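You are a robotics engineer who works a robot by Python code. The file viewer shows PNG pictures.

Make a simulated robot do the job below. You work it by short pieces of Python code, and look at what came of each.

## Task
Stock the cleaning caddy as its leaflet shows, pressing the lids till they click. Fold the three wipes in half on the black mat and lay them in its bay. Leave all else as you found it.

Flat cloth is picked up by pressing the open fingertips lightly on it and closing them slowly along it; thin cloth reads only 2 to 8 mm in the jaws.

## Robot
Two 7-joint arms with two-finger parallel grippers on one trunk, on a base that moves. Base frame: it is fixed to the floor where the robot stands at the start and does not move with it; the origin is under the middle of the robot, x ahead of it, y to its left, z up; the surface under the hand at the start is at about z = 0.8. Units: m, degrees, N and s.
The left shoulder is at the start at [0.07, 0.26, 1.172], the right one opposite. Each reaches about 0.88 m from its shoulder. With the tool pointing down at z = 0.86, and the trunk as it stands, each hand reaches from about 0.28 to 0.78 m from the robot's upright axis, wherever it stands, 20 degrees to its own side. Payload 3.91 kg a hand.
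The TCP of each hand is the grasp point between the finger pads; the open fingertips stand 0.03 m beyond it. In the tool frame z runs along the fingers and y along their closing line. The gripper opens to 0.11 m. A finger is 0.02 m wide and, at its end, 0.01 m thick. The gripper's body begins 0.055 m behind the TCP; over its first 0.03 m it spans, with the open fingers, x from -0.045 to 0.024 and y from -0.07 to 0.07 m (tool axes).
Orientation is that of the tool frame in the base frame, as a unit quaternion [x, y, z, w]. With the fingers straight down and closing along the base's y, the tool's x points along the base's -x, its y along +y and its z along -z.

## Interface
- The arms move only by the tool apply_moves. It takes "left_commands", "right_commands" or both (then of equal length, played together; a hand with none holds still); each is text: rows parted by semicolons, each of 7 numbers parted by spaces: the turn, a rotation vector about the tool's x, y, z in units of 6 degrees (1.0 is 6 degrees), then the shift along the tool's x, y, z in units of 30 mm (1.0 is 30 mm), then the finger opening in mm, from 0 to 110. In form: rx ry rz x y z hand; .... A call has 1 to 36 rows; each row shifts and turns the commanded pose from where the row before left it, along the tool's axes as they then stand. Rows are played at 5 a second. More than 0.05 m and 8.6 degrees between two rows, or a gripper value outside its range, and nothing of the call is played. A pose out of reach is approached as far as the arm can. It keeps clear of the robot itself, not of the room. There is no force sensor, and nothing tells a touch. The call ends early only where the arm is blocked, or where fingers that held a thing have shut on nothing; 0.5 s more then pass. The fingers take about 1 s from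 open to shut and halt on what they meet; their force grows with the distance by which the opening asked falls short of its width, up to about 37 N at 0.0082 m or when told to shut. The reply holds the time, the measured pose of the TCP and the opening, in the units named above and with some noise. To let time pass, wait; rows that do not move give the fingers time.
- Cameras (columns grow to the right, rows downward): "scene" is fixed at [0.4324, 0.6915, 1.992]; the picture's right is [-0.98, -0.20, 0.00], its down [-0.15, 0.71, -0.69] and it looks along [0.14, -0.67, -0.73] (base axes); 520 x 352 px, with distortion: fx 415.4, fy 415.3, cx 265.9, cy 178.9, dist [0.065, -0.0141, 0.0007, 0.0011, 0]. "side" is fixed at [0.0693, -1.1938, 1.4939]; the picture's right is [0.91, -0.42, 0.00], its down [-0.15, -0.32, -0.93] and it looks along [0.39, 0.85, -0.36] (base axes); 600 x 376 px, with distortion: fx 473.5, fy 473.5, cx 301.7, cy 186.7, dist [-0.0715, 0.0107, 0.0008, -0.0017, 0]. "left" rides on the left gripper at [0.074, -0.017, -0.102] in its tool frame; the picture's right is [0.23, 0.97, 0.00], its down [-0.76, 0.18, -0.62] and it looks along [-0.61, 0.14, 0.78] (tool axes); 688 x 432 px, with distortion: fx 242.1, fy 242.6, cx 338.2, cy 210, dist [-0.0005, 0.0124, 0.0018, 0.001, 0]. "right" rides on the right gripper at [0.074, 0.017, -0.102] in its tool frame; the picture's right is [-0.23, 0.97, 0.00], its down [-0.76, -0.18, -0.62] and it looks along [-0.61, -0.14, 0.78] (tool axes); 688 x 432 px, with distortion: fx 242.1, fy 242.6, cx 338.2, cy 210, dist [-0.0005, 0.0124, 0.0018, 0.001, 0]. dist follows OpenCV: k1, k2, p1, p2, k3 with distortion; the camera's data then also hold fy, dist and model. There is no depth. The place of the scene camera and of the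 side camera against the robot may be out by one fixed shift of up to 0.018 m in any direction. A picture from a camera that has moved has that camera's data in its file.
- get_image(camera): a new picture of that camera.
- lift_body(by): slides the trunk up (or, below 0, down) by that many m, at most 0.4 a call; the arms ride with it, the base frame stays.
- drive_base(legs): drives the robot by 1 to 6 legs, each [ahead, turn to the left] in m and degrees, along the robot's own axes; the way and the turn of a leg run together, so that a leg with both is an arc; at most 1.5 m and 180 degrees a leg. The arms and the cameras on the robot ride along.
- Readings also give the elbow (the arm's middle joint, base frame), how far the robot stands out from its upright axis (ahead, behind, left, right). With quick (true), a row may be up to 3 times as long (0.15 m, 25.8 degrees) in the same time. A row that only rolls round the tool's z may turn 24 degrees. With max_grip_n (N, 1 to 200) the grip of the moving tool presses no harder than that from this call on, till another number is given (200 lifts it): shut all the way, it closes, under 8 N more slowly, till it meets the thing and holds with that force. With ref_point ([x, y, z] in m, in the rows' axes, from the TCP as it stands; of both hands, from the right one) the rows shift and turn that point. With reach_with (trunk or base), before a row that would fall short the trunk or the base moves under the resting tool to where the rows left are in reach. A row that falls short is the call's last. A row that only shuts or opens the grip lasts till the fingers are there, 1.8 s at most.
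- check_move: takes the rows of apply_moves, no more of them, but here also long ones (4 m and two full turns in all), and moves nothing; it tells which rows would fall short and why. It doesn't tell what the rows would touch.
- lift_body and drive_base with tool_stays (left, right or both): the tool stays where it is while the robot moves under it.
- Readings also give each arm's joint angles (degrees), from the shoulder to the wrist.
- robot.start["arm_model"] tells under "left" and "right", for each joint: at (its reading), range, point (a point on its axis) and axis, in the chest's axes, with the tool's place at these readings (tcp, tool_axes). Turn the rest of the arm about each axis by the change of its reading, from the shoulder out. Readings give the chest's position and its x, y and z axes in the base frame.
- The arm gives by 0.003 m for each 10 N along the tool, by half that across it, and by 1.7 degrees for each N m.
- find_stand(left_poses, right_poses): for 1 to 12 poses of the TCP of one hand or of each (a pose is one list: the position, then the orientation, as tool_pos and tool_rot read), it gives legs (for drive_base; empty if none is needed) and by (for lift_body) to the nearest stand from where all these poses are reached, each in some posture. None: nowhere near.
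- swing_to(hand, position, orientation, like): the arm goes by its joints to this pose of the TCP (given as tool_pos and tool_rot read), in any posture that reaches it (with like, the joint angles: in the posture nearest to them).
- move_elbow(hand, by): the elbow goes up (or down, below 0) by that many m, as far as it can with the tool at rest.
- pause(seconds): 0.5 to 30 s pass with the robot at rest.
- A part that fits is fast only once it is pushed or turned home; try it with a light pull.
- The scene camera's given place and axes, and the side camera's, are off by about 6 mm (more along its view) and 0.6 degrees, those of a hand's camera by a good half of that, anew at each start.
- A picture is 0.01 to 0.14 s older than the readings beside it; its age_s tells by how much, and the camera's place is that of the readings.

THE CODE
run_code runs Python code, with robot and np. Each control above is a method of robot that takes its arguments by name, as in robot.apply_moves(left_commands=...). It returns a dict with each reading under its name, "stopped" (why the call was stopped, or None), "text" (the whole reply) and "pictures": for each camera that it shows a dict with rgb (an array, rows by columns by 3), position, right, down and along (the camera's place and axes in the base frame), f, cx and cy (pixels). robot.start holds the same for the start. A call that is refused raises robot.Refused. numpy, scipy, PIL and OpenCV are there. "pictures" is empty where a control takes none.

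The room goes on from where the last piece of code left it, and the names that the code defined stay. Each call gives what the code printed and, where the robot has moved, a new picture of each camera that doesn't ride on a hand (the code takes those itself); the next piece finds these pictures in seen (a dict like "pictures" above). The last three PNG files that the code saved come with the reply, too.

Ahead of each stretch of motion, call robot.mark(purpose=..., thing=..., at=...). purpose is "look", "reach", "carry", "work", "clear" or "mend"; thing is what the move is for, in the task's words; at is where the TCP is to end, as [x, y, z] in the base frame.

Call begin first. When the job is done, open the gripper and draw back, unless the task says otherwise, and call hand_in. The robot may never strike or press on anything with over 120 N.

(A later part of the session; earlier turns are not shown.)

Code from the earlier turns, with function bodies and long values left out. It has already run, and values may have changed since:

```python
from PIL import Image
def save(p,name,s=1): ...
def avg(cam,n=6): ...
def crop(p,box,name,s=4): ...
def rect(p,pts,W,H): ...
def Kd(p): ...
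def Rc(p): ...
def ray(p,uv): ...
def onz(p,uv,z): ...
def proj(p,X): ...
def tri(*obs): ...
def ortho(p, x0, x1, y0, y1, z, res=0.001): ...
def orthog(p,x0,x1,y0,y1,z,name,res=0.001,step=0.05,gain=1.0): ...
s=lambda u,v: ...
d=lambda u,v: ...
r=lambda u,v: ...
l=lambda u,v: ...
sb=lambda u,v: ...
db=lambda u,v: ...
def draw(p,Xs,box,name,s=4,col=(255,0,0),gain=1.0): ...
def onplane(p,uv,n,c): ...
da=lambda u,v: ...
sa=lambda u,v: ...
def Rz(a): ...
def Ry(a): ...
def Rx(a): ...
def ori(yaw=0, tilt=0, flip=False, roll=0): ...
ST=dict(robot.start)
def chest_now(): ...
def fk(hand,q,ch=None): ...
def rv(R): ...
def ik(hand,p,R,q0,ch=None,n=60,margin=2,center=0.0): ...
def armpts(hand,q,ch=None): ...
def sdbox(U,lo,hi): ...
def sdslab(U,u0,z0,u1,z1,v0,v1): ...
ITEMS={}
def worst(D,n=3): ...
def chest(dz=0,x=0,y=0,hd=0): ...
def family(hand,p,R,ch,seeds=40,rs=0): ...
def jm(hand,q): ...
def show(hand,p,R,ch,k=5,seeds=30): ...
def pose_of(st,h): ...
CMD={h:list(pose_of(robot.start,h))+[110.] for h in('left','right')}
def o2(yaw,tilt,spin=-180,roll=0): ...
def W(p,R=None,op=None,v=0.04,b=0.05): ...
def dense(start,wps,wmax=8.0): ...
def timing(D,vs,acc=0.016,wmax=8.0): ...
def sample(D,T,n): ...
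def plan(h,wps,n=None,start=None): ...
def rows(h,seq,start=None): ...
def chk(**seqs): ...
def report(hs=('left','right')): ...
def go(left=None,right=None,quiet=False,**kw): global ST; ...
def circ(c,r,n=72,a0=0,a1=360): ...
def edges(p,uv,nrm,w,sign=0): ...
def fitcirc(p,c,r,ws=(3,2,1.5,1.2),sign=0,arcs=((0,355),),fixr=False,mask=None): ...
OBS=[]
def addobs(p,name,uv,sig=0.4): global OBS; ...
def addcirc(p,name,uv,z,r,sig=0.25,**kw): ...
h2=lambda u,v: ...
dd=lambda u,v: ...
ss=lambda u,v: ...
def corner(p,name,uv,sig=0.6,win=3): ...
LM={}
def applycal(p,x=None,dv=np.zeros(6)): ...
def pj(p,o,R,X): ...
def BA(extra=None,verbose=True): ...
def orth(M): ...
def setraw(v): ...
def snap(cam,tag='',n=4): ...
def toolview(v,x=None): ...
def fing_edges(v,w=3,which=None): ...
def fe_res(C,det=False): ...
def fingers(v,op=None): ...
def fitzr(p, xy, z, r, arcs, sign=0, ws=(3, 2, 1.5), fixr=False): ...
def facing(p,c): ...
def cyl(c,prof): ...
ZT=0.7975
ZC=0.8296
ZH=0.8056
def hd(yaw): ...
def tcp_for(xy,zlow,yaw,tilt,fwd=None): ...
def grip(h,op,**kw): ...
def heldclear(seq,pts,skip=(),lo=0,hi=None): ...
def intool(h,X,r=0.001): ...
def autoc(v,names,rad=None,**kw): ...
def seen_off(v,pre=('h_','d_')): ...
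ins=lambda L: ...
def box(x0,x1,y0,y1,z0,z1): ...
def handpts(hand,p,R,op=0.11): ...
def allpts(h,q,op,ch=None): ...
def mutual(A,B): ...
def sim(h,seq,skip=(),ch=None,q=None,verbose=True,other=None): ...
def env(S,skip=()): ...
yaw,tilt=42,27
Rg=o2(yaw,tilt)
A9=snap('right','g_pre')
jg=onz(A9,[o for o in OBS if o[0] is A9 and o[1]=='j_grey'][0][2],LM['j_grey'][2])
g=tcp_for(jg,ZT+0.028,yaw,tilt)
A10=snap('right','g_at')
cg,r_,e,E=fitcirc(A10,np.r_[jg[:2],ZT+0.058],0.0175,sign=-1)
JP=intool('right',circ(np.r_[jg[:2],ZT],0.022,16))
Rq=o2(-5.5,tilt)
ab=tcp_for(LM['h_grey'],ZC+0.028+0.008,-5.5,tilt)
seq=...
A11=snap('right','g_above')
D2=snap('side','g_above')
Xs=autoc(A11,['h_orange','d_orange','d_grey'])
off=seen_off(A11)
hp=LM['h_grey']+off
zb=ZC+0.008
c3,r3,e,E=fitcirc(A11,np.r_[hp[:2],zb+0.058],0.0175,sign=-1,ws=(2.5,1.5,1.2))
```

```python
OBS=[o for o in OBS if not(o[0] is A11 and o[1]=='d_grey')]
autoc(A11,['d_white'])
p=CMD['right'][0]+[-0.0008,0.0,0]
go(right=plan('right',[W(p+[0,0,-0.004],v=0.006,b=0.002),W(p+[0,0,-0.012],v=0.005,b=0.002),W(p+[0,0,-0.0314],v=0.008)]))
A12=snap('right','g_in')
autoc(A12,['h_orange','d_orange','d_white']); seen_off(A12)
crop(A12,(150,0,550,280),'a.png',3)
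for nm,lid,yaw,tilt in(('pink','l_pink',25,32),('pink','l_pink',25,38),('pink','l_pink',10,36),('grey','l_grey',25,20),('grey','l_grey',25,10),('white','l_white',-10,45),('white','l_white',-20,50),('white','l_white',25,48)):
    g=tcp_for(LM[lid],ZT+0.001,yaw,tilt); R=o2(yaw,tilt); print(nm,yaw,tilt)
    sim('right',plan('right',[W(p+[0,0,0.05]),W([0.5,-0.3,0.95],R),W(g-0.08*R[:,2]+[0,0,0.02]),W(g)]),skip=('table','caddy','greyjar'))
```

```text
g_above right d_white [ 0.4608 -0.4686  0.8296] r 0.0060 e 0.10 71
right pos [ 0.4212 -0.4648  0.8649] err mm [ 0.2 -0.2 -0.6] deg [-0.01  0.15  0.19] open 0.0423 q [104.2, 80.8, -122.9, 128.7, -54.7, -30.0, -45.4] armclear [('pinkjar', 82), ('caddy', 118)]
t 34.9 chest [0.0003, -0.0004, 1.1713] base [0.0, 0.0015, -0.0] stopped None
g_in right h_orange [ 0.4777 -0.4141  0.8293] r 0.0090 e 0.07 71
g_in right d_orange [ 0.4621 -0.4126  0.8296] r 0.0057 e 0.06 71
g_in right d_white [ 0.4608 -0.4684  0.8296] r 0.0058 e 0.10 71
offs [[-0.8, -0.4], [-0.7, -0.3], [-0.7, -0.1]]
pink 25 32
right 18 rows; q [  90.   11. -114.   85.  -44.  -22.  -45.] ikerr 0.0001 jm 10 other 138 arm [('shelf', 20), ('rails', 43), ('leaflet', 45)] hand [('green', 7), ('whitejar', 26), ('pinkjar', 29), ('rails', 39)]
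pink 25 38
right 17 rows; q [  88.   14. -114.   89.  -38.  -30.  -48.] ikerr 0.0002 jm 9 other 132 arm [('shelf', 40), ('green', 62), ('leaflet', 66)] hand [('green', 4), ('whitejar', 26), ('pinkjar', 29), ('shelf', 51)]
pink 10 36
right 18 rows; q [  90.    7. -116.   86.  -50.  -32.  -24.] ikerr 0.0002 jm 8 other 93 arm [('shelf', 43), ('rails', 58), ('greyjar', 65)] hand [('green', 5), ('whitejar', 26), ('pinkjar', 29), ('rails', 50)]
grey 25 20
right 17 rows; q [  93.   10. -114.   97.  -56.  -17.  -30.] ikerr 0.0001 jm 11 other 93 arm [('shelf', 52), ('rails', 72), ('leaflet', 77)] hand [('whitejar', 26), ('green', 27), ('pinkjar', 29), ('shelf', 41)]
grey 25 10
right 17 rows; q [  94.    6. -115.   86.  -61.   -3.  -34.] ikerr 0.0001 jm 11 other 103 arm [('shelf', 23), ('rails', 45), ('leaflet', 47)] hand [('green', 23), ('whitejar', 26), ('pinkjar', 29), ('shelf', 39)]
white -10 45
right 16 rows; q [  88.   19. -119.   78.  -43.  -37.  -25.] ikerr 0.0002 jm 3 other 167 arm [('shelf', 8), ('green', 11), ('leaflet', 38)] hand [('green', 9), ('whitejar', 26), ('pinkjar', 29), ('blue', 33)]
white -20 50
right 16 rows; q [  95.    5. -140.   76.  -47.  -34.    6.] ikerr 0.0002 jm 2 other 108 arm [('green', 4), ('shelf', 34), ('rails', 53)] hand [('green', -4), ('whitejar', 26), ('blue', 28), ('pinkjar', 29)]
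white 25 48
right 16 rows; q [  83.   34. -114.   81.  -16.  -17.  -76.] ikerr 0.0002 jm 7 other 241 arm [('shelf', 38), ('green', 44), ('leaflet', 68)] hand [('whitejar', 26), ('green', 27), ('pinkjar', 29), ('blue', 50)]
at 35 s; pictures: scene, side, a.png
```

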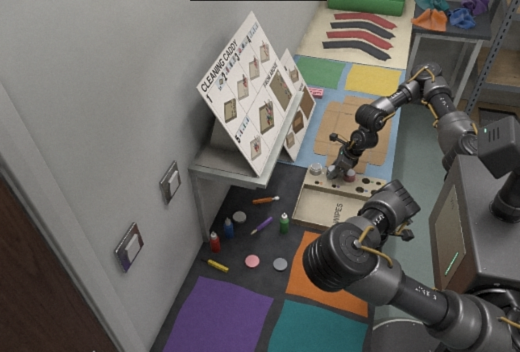

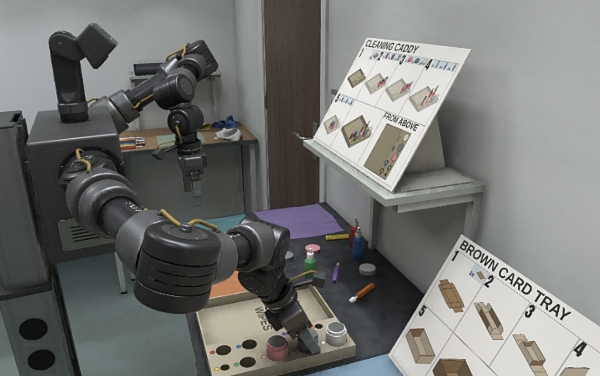

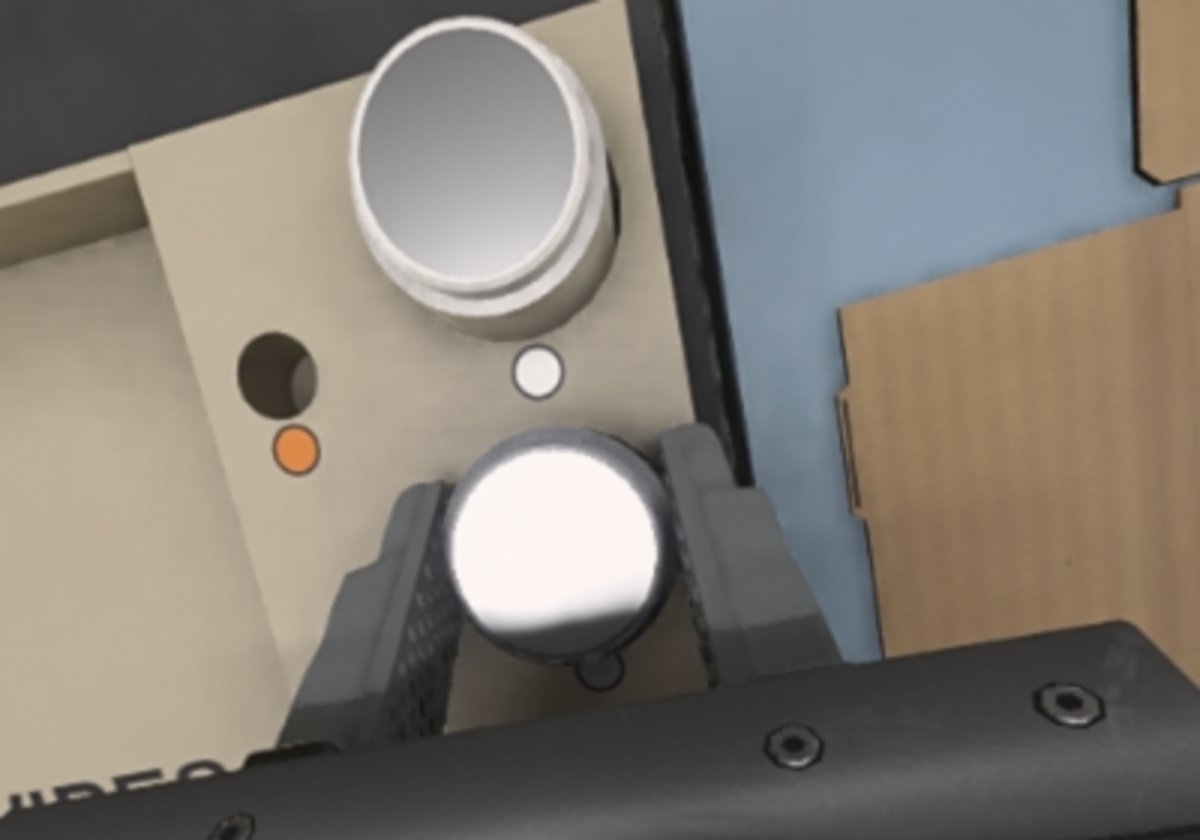

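```python
robot.mark(purpose='clear',thing='grey jar',at=list(CMD['right'][0]+[0,0,0.06]))
grip('right',62,quiet=True)
A13=snap('right','g_rel')
autoc(A13,['h_orange','d_orange','d_white']); off=seen_off(A13)
JT={}
c,r_,e,E=fitcirc(A13,np.r_[LM['h_grey'][:2],ZH+0.058],0.0175,sign=-1); JT['grey']=c-off; print(JT['grey']-LM['h_grey'],r_,e)
c,r_,e,E=fitcirc(A13,np.r_[LM['h_white'][:2],ZH+0.058],0.0172,sign=1); JT['white']=c-off; print(JT['white']-LM['h_white'],r_,e)
ITEMS['greyjar']=(*LM['h_grey'][:2],.023,.865)
for k in('pink','grey','white'): ITEMS[k+'lid']=(*LM['l_'+k][:2],.023,.81)
yaw,tilt=22,16; FW=0.004
g=tcp_for(LM['l_grey'],ZT+0.0012,yaw,tilt,FW); Rg=o2(yaw,tilt); p=CMD['right'][0]
seq=plan('right',[W(p+[0.003,0,0.06],b=0.03),W([0.47,-0.27,0.945],o2(10,20),b=0.12),W(g+[-0.03,-0.03,0.085],Rg,64,b=0.05),W(g+[-0.005,-0.002,0.03],v=0.025)]); sim('right',seq,skip=('caddy',)); chk(right=seq)
```

```text
g_rel right h_orange [ 0.4778 -0.4141  0.8293] r 0.0090 e 0.08 71
g_rel right d_orange [ 0.4621 -0.4126  0.8296] r 0.0057 e 0.10 71
g_rel right d_white [ 0.4608 -0.4685  0.8296] r 0.0058 e 0.09 71
offs [[-0.8, -0.4], [-0.7, -0.3], [-0.8, -0.1]]
[ 0.0004 -0.0005  0.0343] 0.017280853490599258 0.19080234727840478
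[-0.0014  0.0007  0.0343] 0.0170563701409241 0.07599444282662127
right 16 rows; q [  97.    9. -113.   98.  -61.  -10.  -24.] ikerr 0.0001 jm 8 other 94 arm [('shelf', 45), ('leaflet', 70), ('rails', 70)] hand [('greyjar', 7), ('green', 20), ('greylid', 22), ('table', 31)]
right every row is in reach
at 36 s; pictures: scene, side
```

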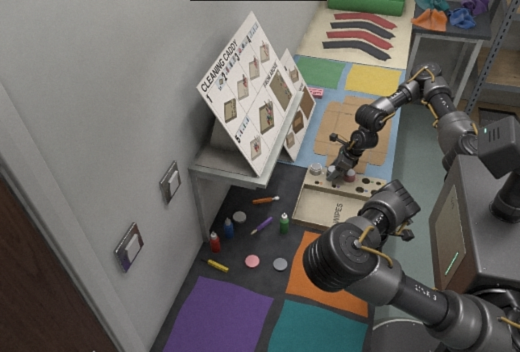

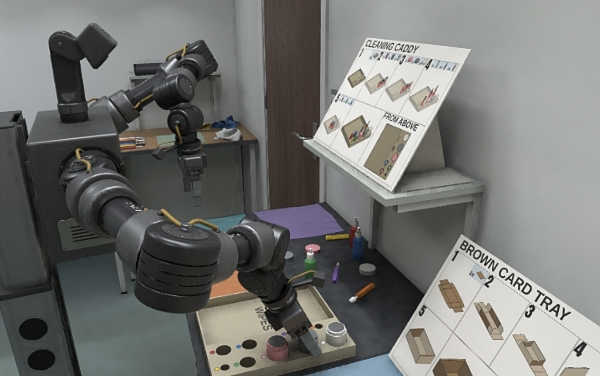

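```python
seq=plan('right',[W(p+[0.003,0,0.06],b=0.03),W([0.465,-0.24,0.95],o2(10,20),b=0.12),W(g+[-0.035,-0.025,0.09],Rg,64,b=0.05),W(g+[-0.003,-0.001,0.025],v=0.025)]); sim('right',seq,skip=('caddy',))
robot.mark(purpose='reach',thing='grey lid',at=list(g))
go(right=seq)
B1=snap('right','gl_pre')
Xs=[addcirc(B1,'l_grey',proj(B1,LM['l_grey']),LM['l_grey'][2],0.0227,sign=-1),addcirc(B1,'l_pink',proj(B1,LM['l_pink']),LM['l_pink'][2],0.0227,sign=-1)]
print(LM['l_grey'],LM['l_pink'])
draw(B1,Xs,(0,0,688,300),'a.png',2);
```

```text
right 16 rows; q [  97.    9. -113.   97.  -60.  -11.  -25.] ikerr 0.0001 jm 7 other 91 arm [('shelf', 44), ('rails', 68), ('leaflet', 70)] hand [('greyjar', 7), ('greylid', 17), ('table', 26), ('green', 31)]
right pos [ 0.5479 -0.0485  0.8542] err mm [-0.5  0.8 -1.1] deg [-0.18 -0.08  0.09] open 0.0623 q [96.1, 8.6, -112.9, 96.6, -60.9, -11.1, -25.2] armclear [('shelf', 44), ('rails', 69)]
t 39.2 chest [0.0004, -0.0001, 1.1721] base [0.0, 0.0015, -0.0] stopped None
gl_pre right l_grey [ 0.5541 -0.0471  0.8094] r 0.0226 e 0.10 71
gl_pre right l_pink [ 0.6467 -0.0408  0.8094] r 0.0229 e 0.12 29
[ 0.5551 -0.0468  0.8094] [ 0.6472 -0.0406  0.8094]
at 39 s; pictures: scene, side, a.png
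```

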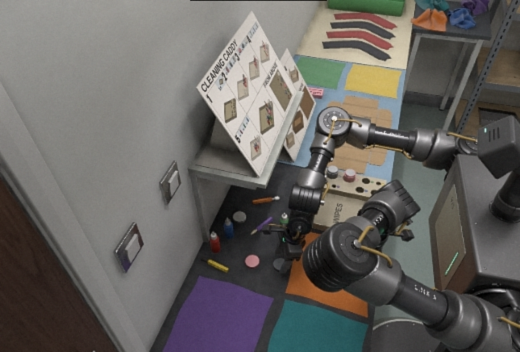

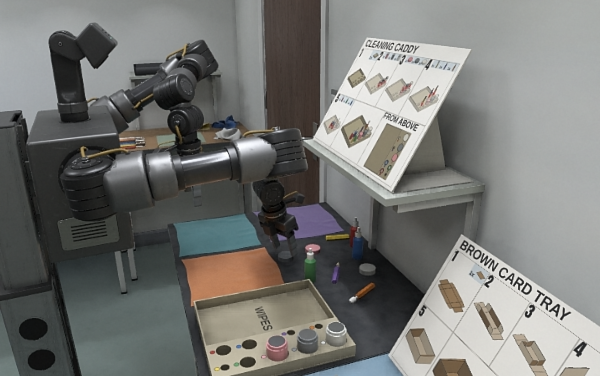

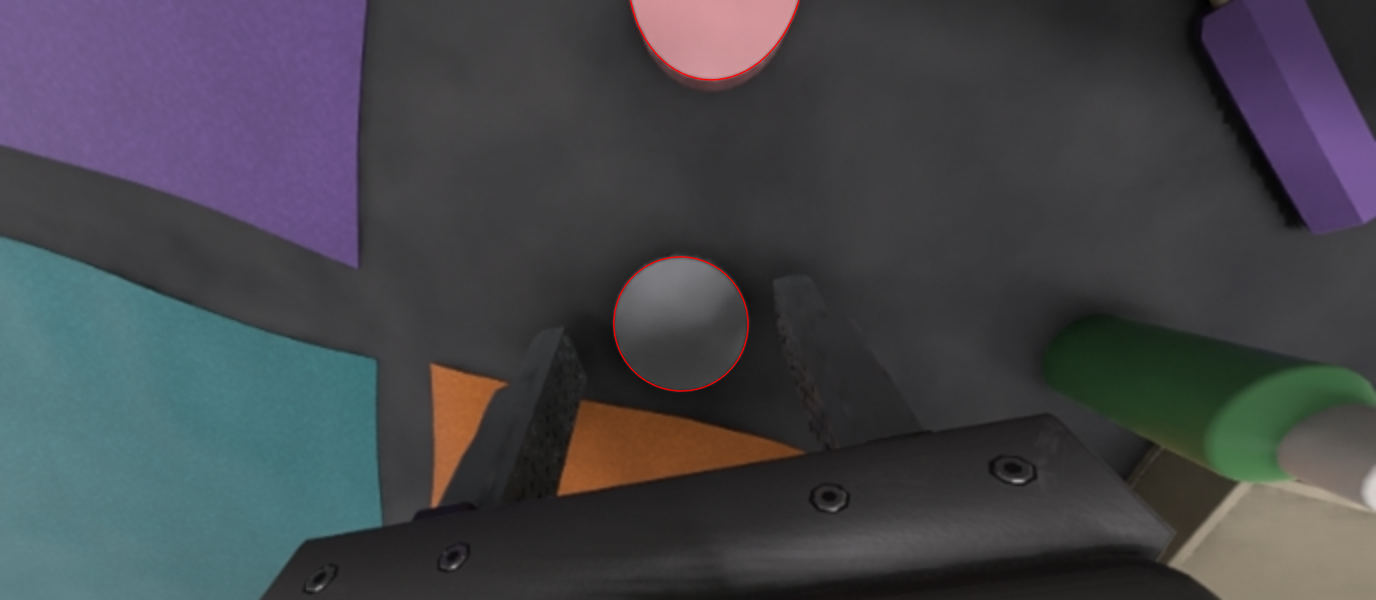

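```python
for n,uv in dict(t_fr=(376,360),p_nr=(358,267),o_fl=(431,363)).items(): corner(B1,n,h2(*uv))
g=tcp_for([0.5544,-0.0473],ZT+0.0012,yaw,tilt,FW)+[0.0003,-0.0005,0.0007]
go(right=plan('right',[W(g,v=0.012)]))
grip('right',0,max_grip_n=25)
B2=snap('right','gl_grip')
cl,r_,e,E=fitcirc(B2,LM['l_grey'],0.0227,sign=-1); LT=B2['tool'][1].T@(cl-B2['tool'][0]); print(cl,r_,e,LT)
Rq=o2(-5.5,tilt); top=np.r_[JT['grey'][:2],ZH+0.058+0.012+0.006]; ab=top-Rq@LT
JP=intool('right',circ(np.r_[cl[:2],ZT],0.0227,16))
seq=plan('right',[W(g+[-0.012,-0.005,0.06],b=0.035),W([0.485,-0.15,0.935],o2(16,tilt),b=0.08),W([0.455,-0.33,0.935],o2(3,tilt),b=0.1),W(ab+[0,0,0.03],Rq,b=0.02),W(ab,v=0.015)])
sim('right',[(a,b,45) for a,b,_ in seq],skip=('greylid','table')); heldclear(seq,JP,('greylid','table')); chk(right=seq)
draw(B2,[circ(cl,r_)],(200,80,480,260),'a.png',4);
```

```text
right pos [ 0.5502 -0.0483  0.8315] err mm [-0.8  1.   0.5] deg [-0.16 -0.19  0.09] open 0.0623 q [93.6, 8.2, -114.0, 94.4, -59.2, -12.7, -27.1] armclear [('shelf', 49), ('rails', 68)]
t 40.1 chest [0.0, -0.0002, 1.1722] base [0.0, 0.0015, -0.0] stopped None
right pos [ 0.5501 -0.0485  0.8314] err mm [-0.9  0.8  0.4] deg [-0.06 -0.19  0.24] open 0.0448 q [93.5, 8.4, -114.0, 94.5, -59.1, -12.8, -27.2] armclear [('shelf', 49), ('rails', 68)]
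t 41.3 chest [-0.0001, 0.0001, 1.1721] base [0.0, 0.0015, -0.0] stopped None
[ 0.5539 -0.0466  0.8094] 0.02255736165899844 0.16124697661021706 [-0.0021 -0.0003  0.0223]
right 16 rows; q [ 111.   76. -119.  125.  -71.  -13.  -38.] ikerr 0.0001 jm 9 other 95 arm [('shelf', 46), ('rails', 67), ('leaflet', 70)] hand [('greyjar', 7), ('whitejar', 35), ('green', 37), ('pinkjar', 41)]
held [('greyjar', 4), ('whitejar', 19), ('pinkjar', 19), ('caddy', 40)]
right every row is in reach
at 41 s; pictures: scene, side, a.png
```

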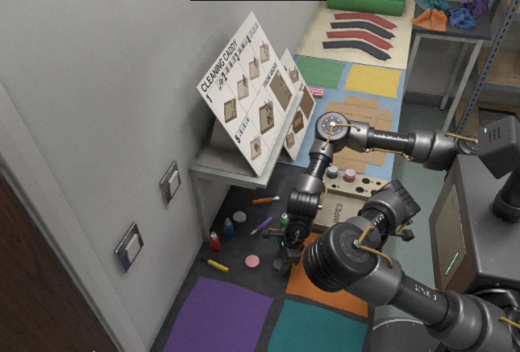

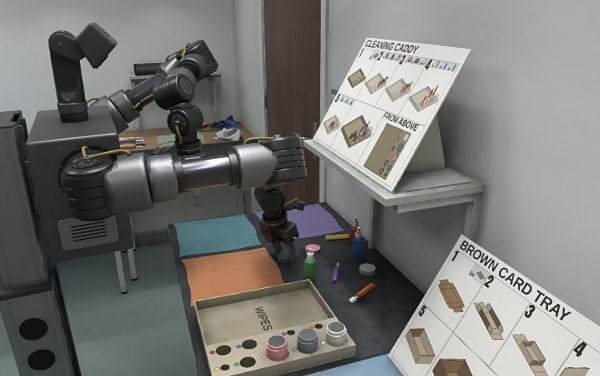

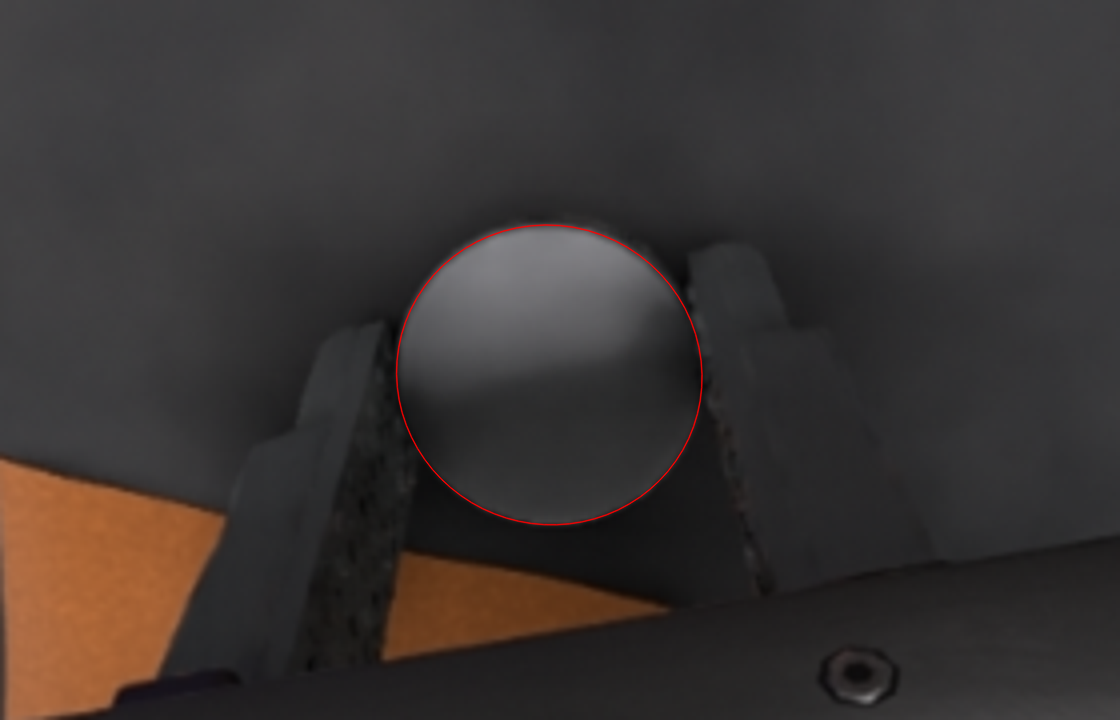

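```python
robot.mark(purpose='carry',thing='grey lid',at=list(ab-[0,0,0.016]))
go(right=seq)
B3=snap('right','gl_above'); D2=snap('side','gl_above')
Xs=autoc(B3,['h_orange','d_orange','d_white']); off=seen_off(B3)
cl2,r_,e,E=fitcirc(B3,B3['tool'][0]+B3['tool'][1]@LT,0.0227,sign=0); print('lid-jar',cl2-off-JT['grey'],r_,e,B3['tool'][1].T@(cl2-B3['tool'][0]))
c,r2,e,E=fitcirc(B3,JT['white']+off,0.0172,sign=0); print('white jar',c-off-LM['h_white'],r2,e)
draw(B3,Xs+[circ(cl2,r_),circ(c,r2)]+cyl(JT['grey']+off,[(ZH+.047,.022)]),(150,0,550,280),'a.png',3.5)
draw(D2,cyl(JT['grey'],[(ZH+.058,.0195)]),(284,308,332,356),'b.png',17.5,gain=1.5);
```

```text
right pos [ 0.4219 -0.4658  0.9034] err mm [-0.8 -0.4 -0.3] deg [0.06 0.11 0.18] open 0.0444 q [112.3, 75.9, -119.7, 125.3, -70.6, -12.9, -37.9] armclear [('pinkjar', 130), ('greyjar', 131)]
t 45.2 chest [0.0001, -0.0003, 1.1708] base [0.0, 0.0015, -0.0] stopped None
gl_above right h_orange [ 0.4775 -0.4139  0.8293] r 0.0090 e 0.07 71
gl_above right d_orange [ 0.4617 -0.4123  0.8296] r 0.0057 e 0.08 71
gl_above right d_white [ 0.4605 -0.4684  0.8296] r 0.0059 e 0.08 71
offs [[-1.1, -0.2], [-1.1, -0.1], [-1.1, -0.0]]
lid-jar [ 0.0001 -0.0004  0.0177] 0.0222607331020371 0.146991305238589 [-0.0022 -0.0002  0.0223]
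white jar [-0.0005  0.0008  0.0343] 0.0184986390715081 0.1665564089386153
at 45 s; pictures: scene, side, a.png, b.png
```

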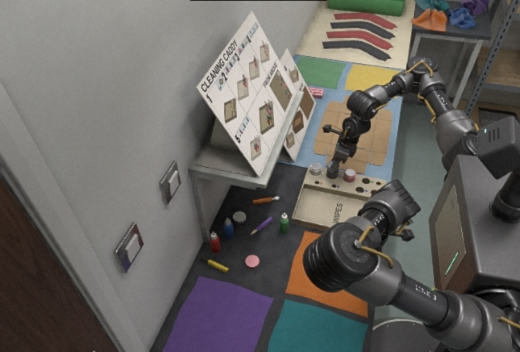

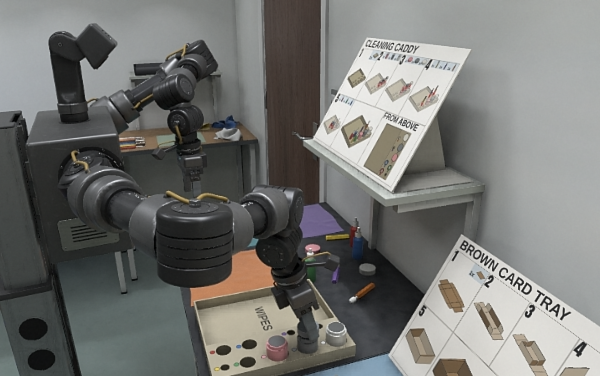

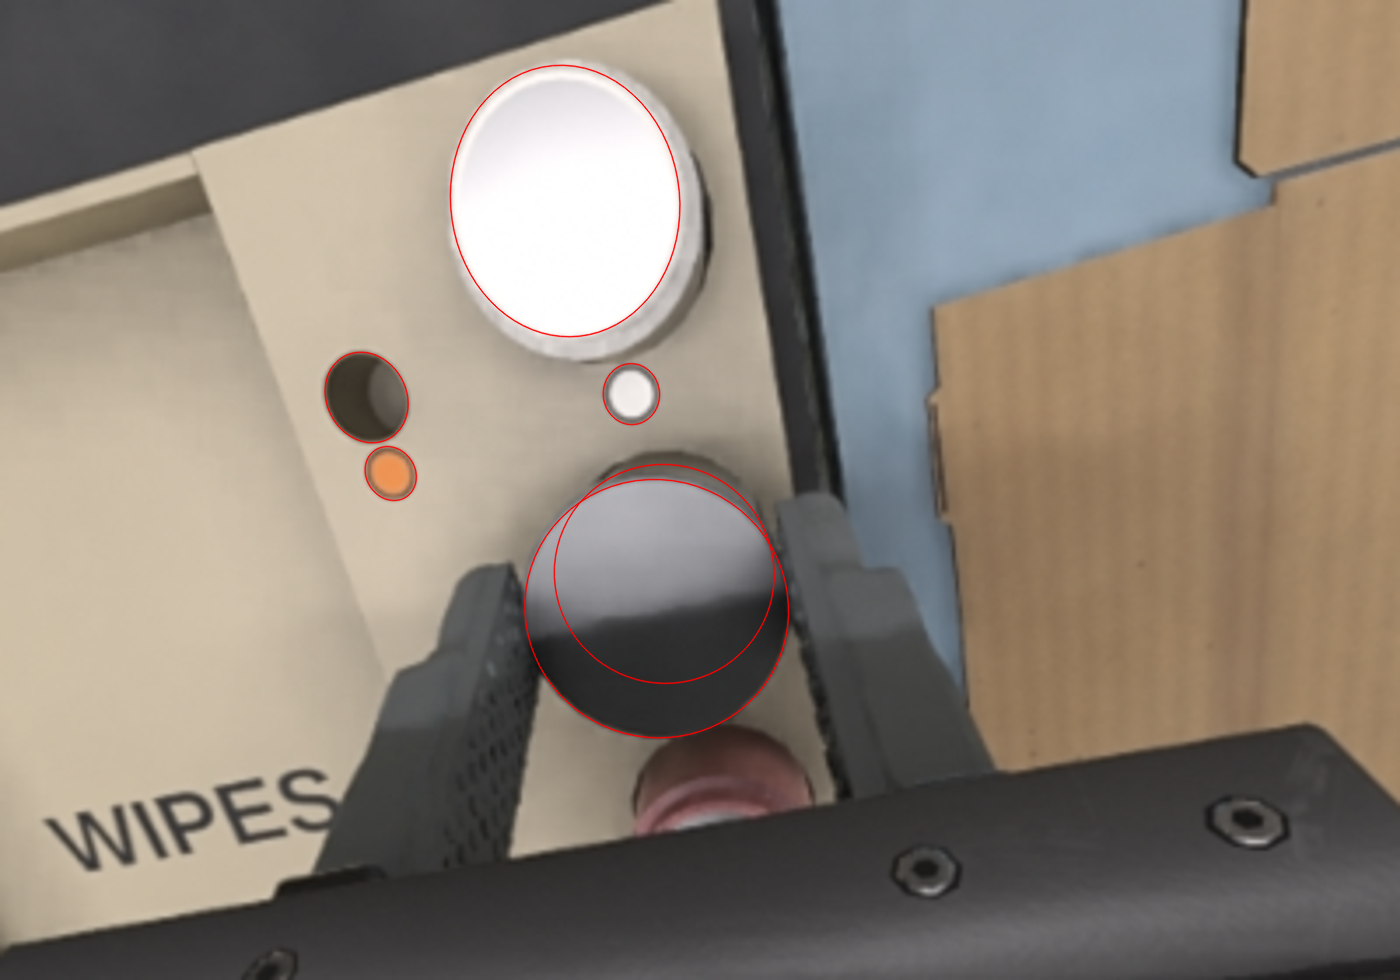

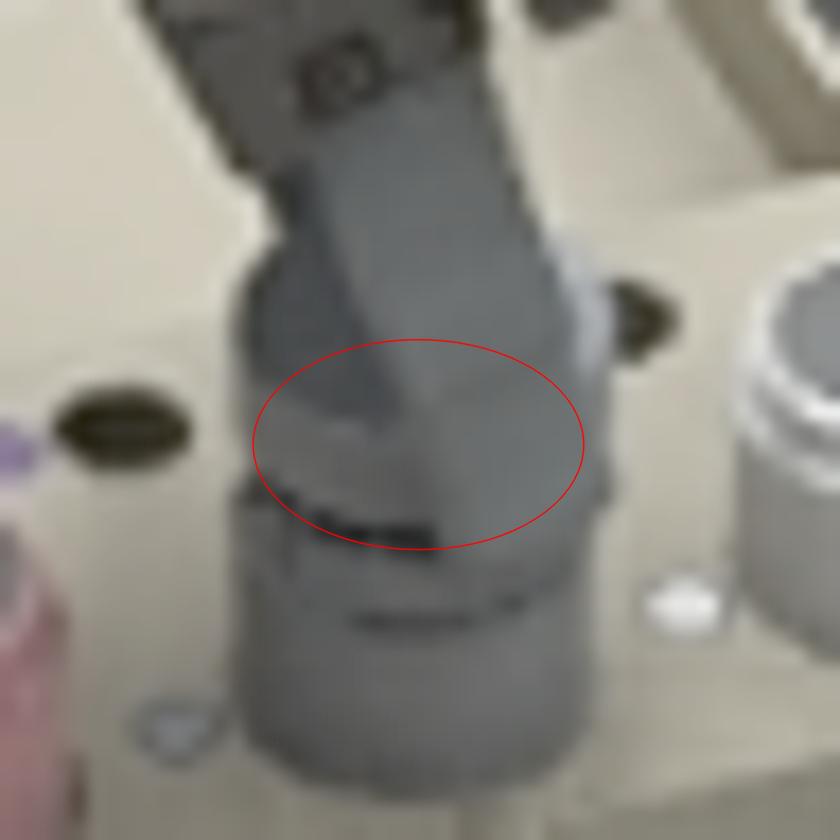

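```python
def pv(R,f): return R@np.diag([.15,.15,.3])@R.T@np.array([0,0,-f])/1000
def lidstate(v,LT,jt):
    p,R=v['tool']; c,r_,e,E=fitcirc(v,p+R@LT,0.0225,sign=0); print('  lid top above jar top %.1f mm'%((c[2]-jt[2])*1000),'r %.4f e %.2f'%(r_,e),'in tool',R.T@(c-p))
robot.mark(purpose='work',thing='grey lid',at=list(CMD['right'][0]-[0,0,0.016]))
p0=CMD['right'][0]+[0,0.0003,-0.0157]
go(right=plan('right',[W(p0+[0,0,0.008],v=0.006,b=0.002),W(p0+pv(Rq,8),v=0.004)]))
B4=snap('right','gl_p1'); lidstate(B4,LT,JT['grey']); Da=snap('side','gl_p1')
crop(Da,(284,308,332,356),'b.png',17.5)
```

```text
right pos [ 0.4228 -0.4648  0.8887] err mm [-0.3  0.4  3.1] deg [ 0.04 -0.23  0.18] open 0.0444 q [109.5, 75.5, -120.2, 124.4, -67.9, -15.1, -38.9] armclear [('pinkjar', 116), ('greyjar', 117)]
t 46.2 chest [-0.0009, 0.0005, 1.171] base [0.0, 0.0015, -0.0] stopped None
  lid top above jar top 3.1 mm r 0.0222 e 0.12 in tool [-0.0022 -0.0002  0.0223]
at 46 s; pictures: scene, side, b.png
```

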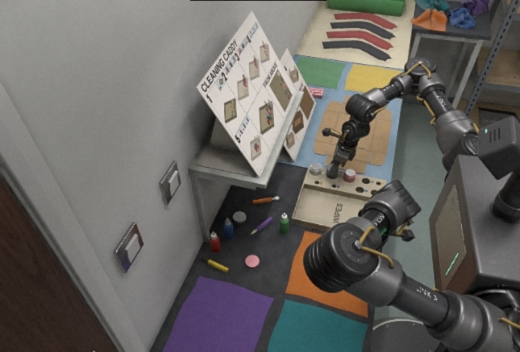

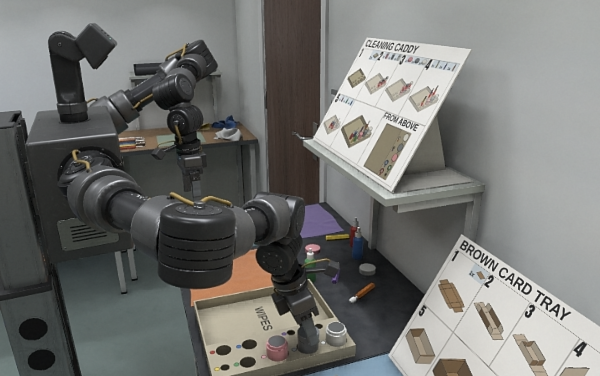

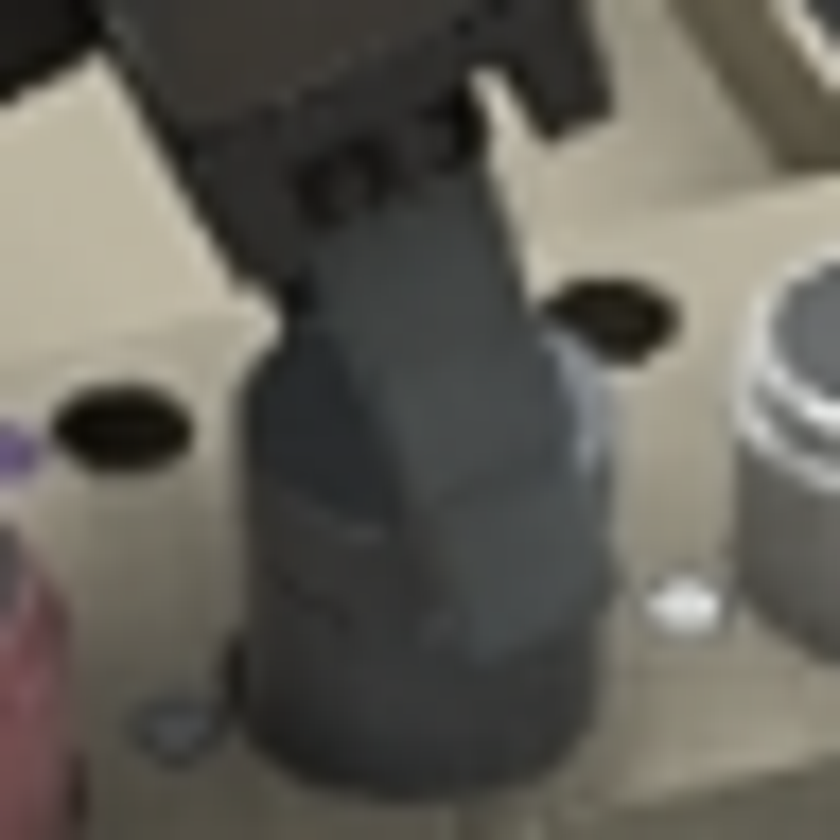

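```python
go(right=plan('right',[W(p0+pv(Rq,27),v=0.003)]))
B5=snap('right','gl_p2'); lidstate(B5,LT,JT['grey']); Db=snap('side','gl_p2')
ims=[draw(v,[],(284,308,332,356),None,14,gain=1.6) for v in(Da,Db)]; Image.fromarray(np.hstack(ims)).save('a.png')
ims=[draw(v,[],(270,110,420,240),None,5,gain=1.3) for v in(B4,B5)]; Image.fromarray(np.hstack(ims)).save('b.png')
print(ST['text'])
```

```text
right pos [ 0.4231 -0.4642  0.8871] err mm [-0.7  1.   6.9] deg [-0.09 -0.34  0.28] open 0.0448 q [109.0, 75.4, -120.2, 124.3, -67.5, -15.5, -39.1] armclear [('pinkjar', 114), ('greyjar', 115)]
t 46.9 chest [-0.0014, 0.0009, 1.171] base [0.0, 0.0015, -0.0] stopped None
  lid top above jar top 1.5 mm r 0.0225 e 0.13 in tool [-0.0025 -0.0003  0.0222]
clock: 46.9
left_tool_pos: [0.3135, 0.0409, 1.0327]
left_tool_rot: [-0.001, 1.0, -0.001, 0.001]
left_opening: 0.1099
left_joint angles: [118.2, 4.5, -89.3, 134.1, -71.5, 21.8, -136.5]
left_elbow: [0.404, 0.259, 1.351]
right_tool_pos: [0.4231, -0.4642, 0.8871]
right_tool_rot: [0.989, -0.045, 0.142, 0.007]
right_opening: 0.0448
right_joint angles: [109.0, 75.4, -120.2, 124.3, -67.5, -15.5, -39.1]
right_elbow: [0.189, -0.62, 1.196]
right joints allow a turn about the tool's z of: [210.0, -130.0]
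trunk travel left (down, up): [-0.682, 0.258]
robot x, y, heading: [0.0, 0.0015, -0.0]
stands out: [0.49, 0.28, 0.33, 0.69]
chest position: [-0.0014, 0.0009, 1.171]
chest axes: [[1.0, -0.0002, 0.0012], [0.0002, 1.0, -0.0009], [-0.0012, 0.0009, 1.0]]
at 47 s; pictures: scene, side, a.png, b.png
```

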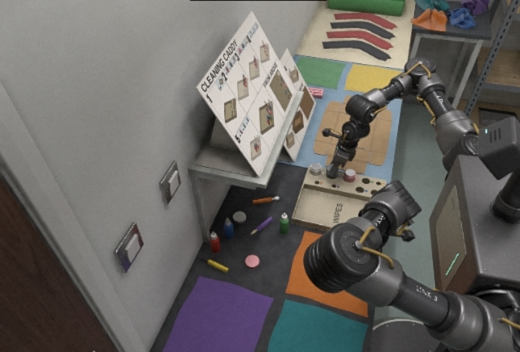

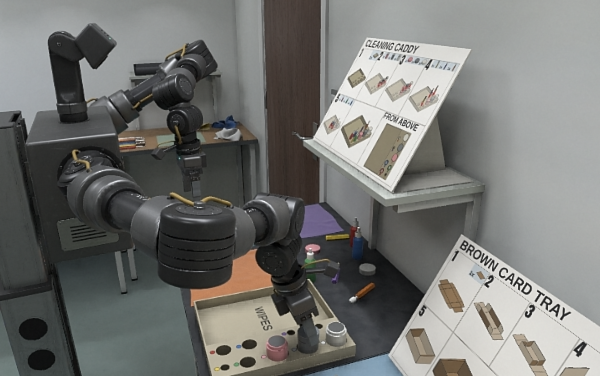

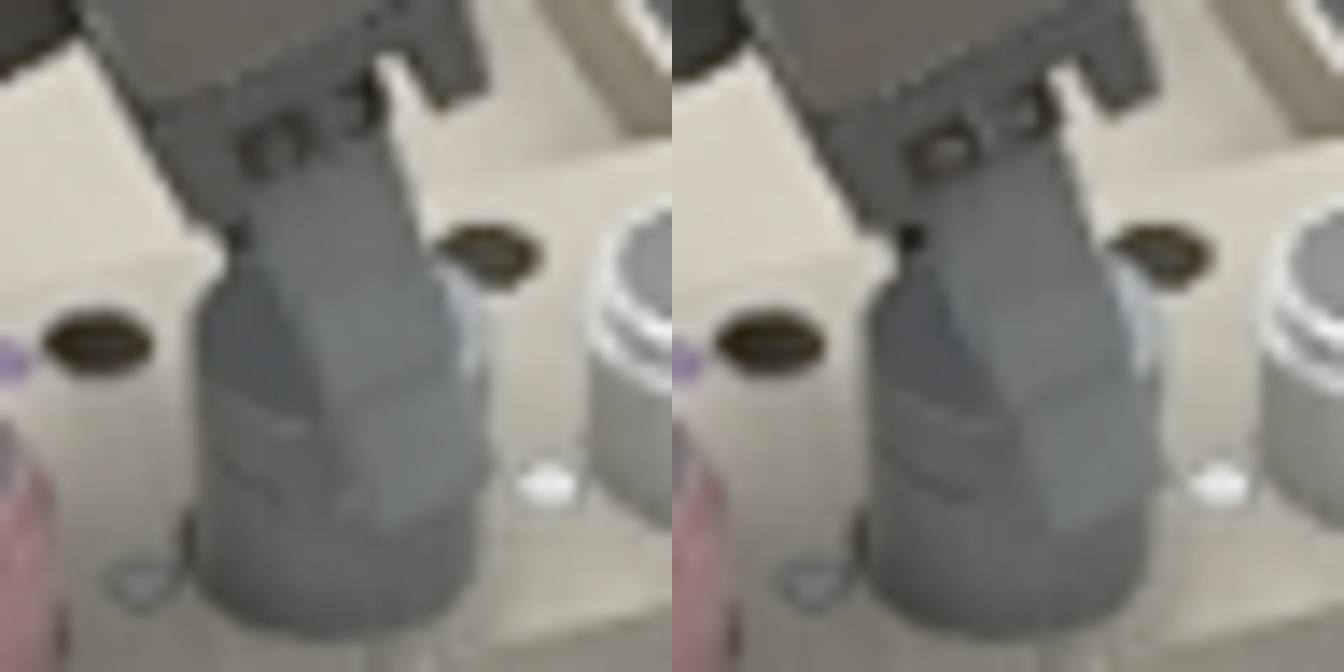

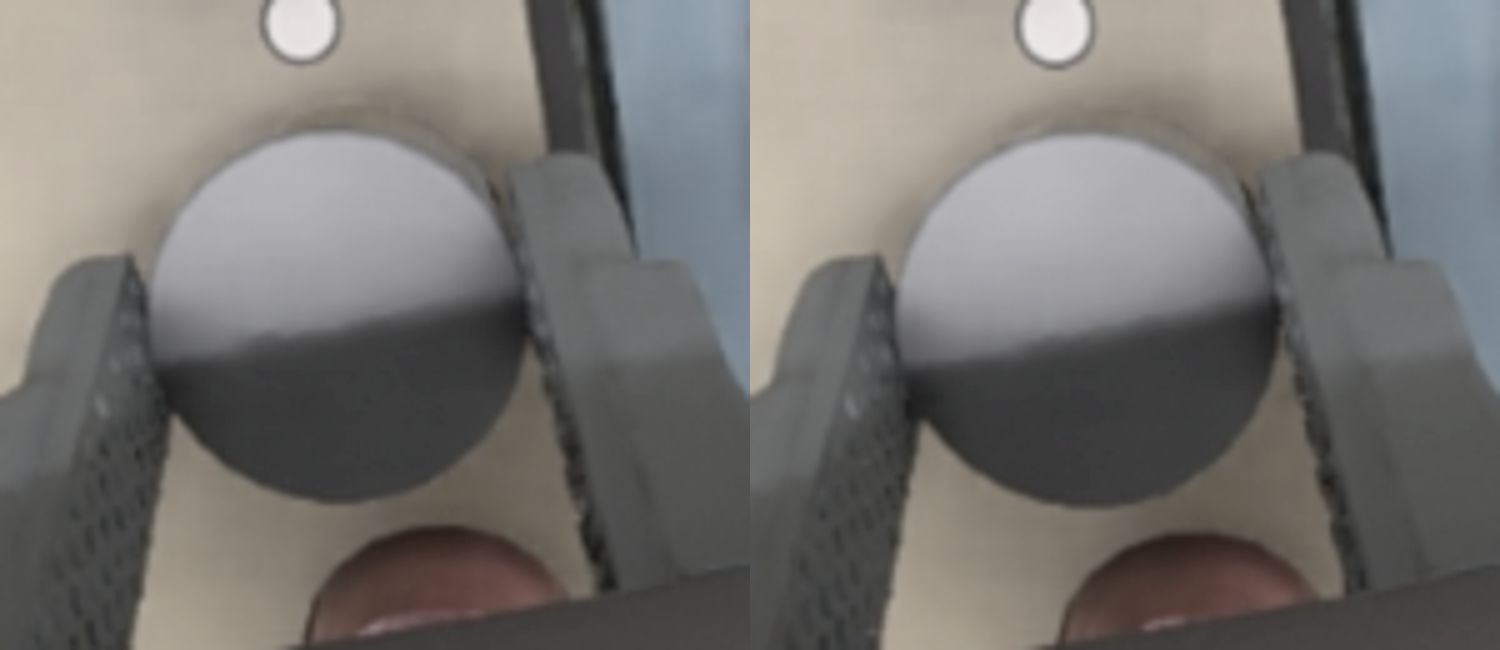

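```python
def lid3(v,c0,r=0.0225):
    # height from the apparent size of the lid's top
    c,r_,e,E=fitcirc(v,c0,r,sign=0,ws=(3,2,1.5,1.2)); o=v['position']; return o+(c-o)*r/r_,e
RL=0.02228
for v in(B3,B4,B5): c,e=lid3(v,v['tool'][0]+v['tool'][1]@LT,RL); print(v['tag'],c,v['tool'][1].T@(c-v['tool'][0]),e)
go(right=plan('right',[W(p0+pv(Rq,52),v=0.003)]),max_grip_n=37)
B6=snap('right','gl_p3'); Dc=snap('side','gl_p3')
c,e=lid3(B6,B6['tool'][0]+B6['tool'][1]@LT,RL); print(c,B6['tool'][1].T@(c-B6['tool'][0]),e)
ims=[draw(v,[],(284,308,332,356),None,10,gain=1.6) for v in(Da,Db,Dc)]; Image.fromarray(np.hstack(ims)).save('a.png')
ims=[draw(v,[],(270,110,420,240),None,5,gain=1.3) for v in(B5,B6)]; Image.fromarray(np.hstack(ims)).save('b.png')
```

```text
gl_above [ 0.4259 -0.4659  0.8812] [-0.0023 -0.0002  0.0224] 0.14689512122376086
gl_p1 [ 0.4269 -0.465   0.8664] [-0.0023 -0.0002  0.0226] 0.12082680443716617
gl_p2 [ 0.4272 -0.4644  0.8662] [-0.0019 -0.0002  0.0212] 0.12809391472534337
right pos [ 0.423  -0.4639  0.8846] err mm [-1.8  1.4 11.7] deg [-0.54 -0.43  0.1 ] open 0.0444 q [108.3, 75.0, -120.2, 124.0, -67.1, -16.2, -39.1] armclear [('pinkjar', 112), ('greyjar', 113)]
t 47.9 chest [-0.003, 0.0018, 1.171] base [0.0, 0.0015, -0.0] stopped None
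[ 0.427  -0.4643  0.8651] [-0.0016 -0.0001  0.0198] 0.09237650656616626
at 48 s; pictures: scene, side, a.png, b.png
```

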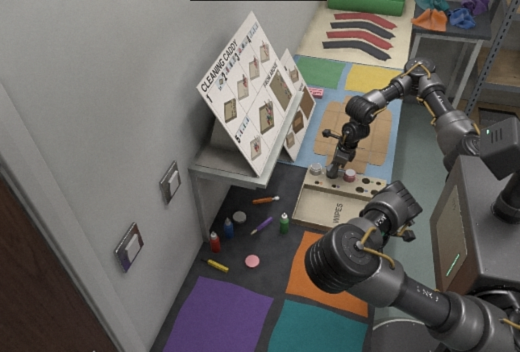

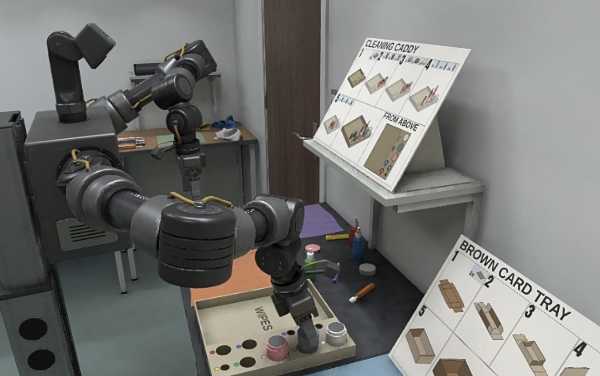

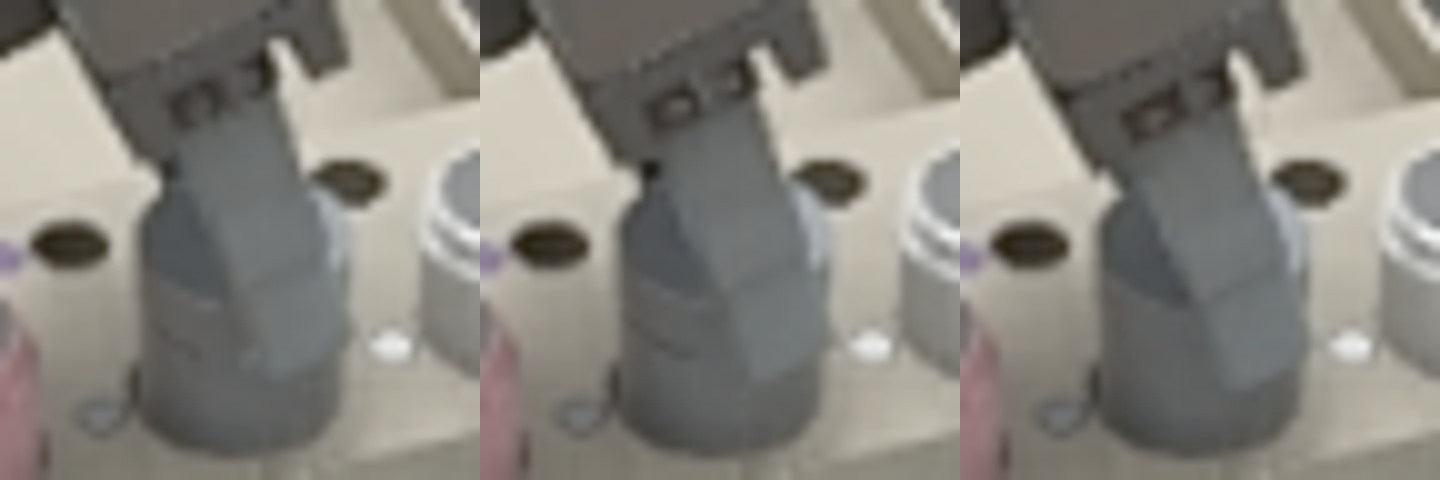

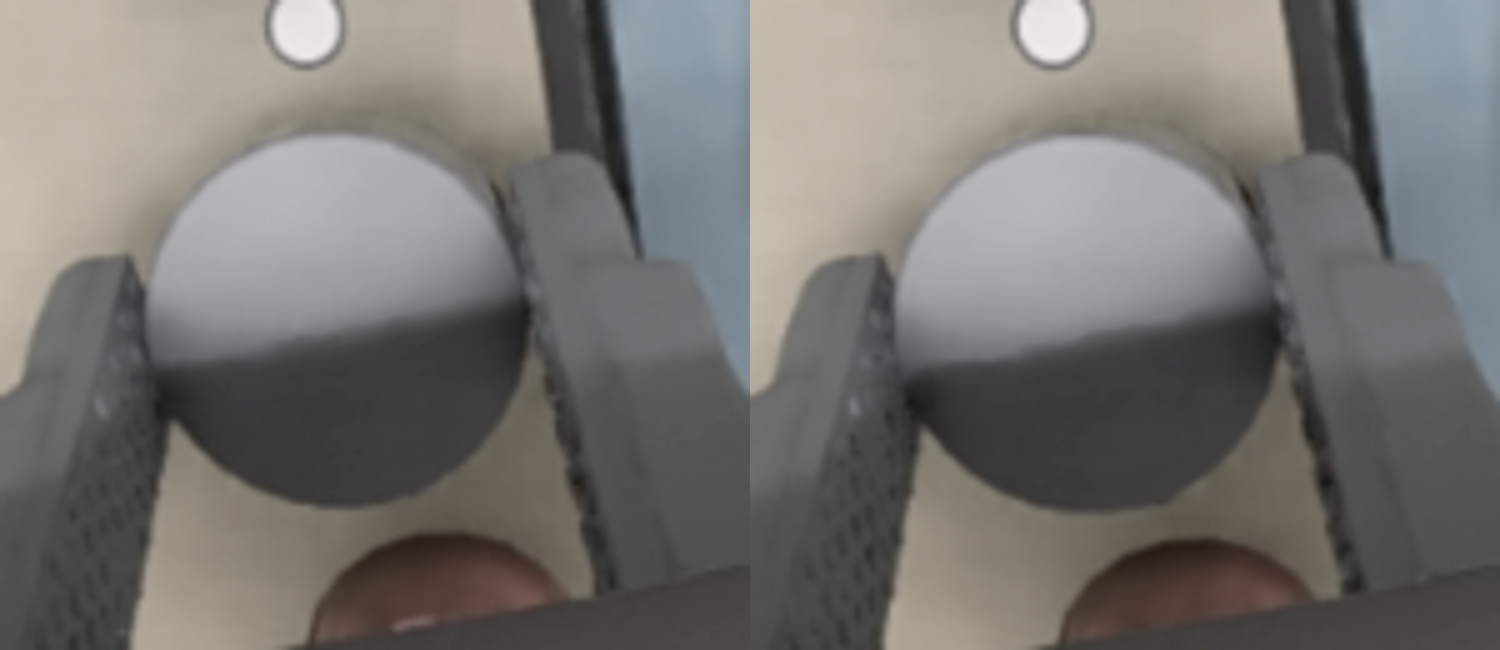

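```python
ph=np.r_[p0[:2]+[0.0003,0.0003],0.8850]
go(right=plan('right',[W(ph+[0,0,0.0055],v=0.008)]))
B7=snap('right','gl_pull'); Dd=snap('side','gl_pull')
ims=[draw(v,[],(284,308,332,356),None,10,gain=1.6) for v in(Db,Dc,Dd)]; Image.fromarray(np.hstack(ims)).save('a.png')
ims=[draw(v,[],(270,110,420,240),None,5,gain=1.3) for v in(B6,B7)]; Image.fromarray(np.hstack(ims)).save('b.png')
```

```text
right pos [ 0.4234 -0.4644  0.8905] err mm [0.4 0.4 0. ] deg [-0.2   0.12  0.38] open 0.0444 q [109.3, 75.3, -119.3, 124.6, -68.9, -14.8, -38.4] armclear [('pinkjar', 118), ('greyjar', 119)]
t 48.9 chest [-0.0001, -0.0, 1.1707] base [0.0001, 0.0015, -0.0] stopped None
at 49 s; pictures: scene, side, a.png, b.png
```

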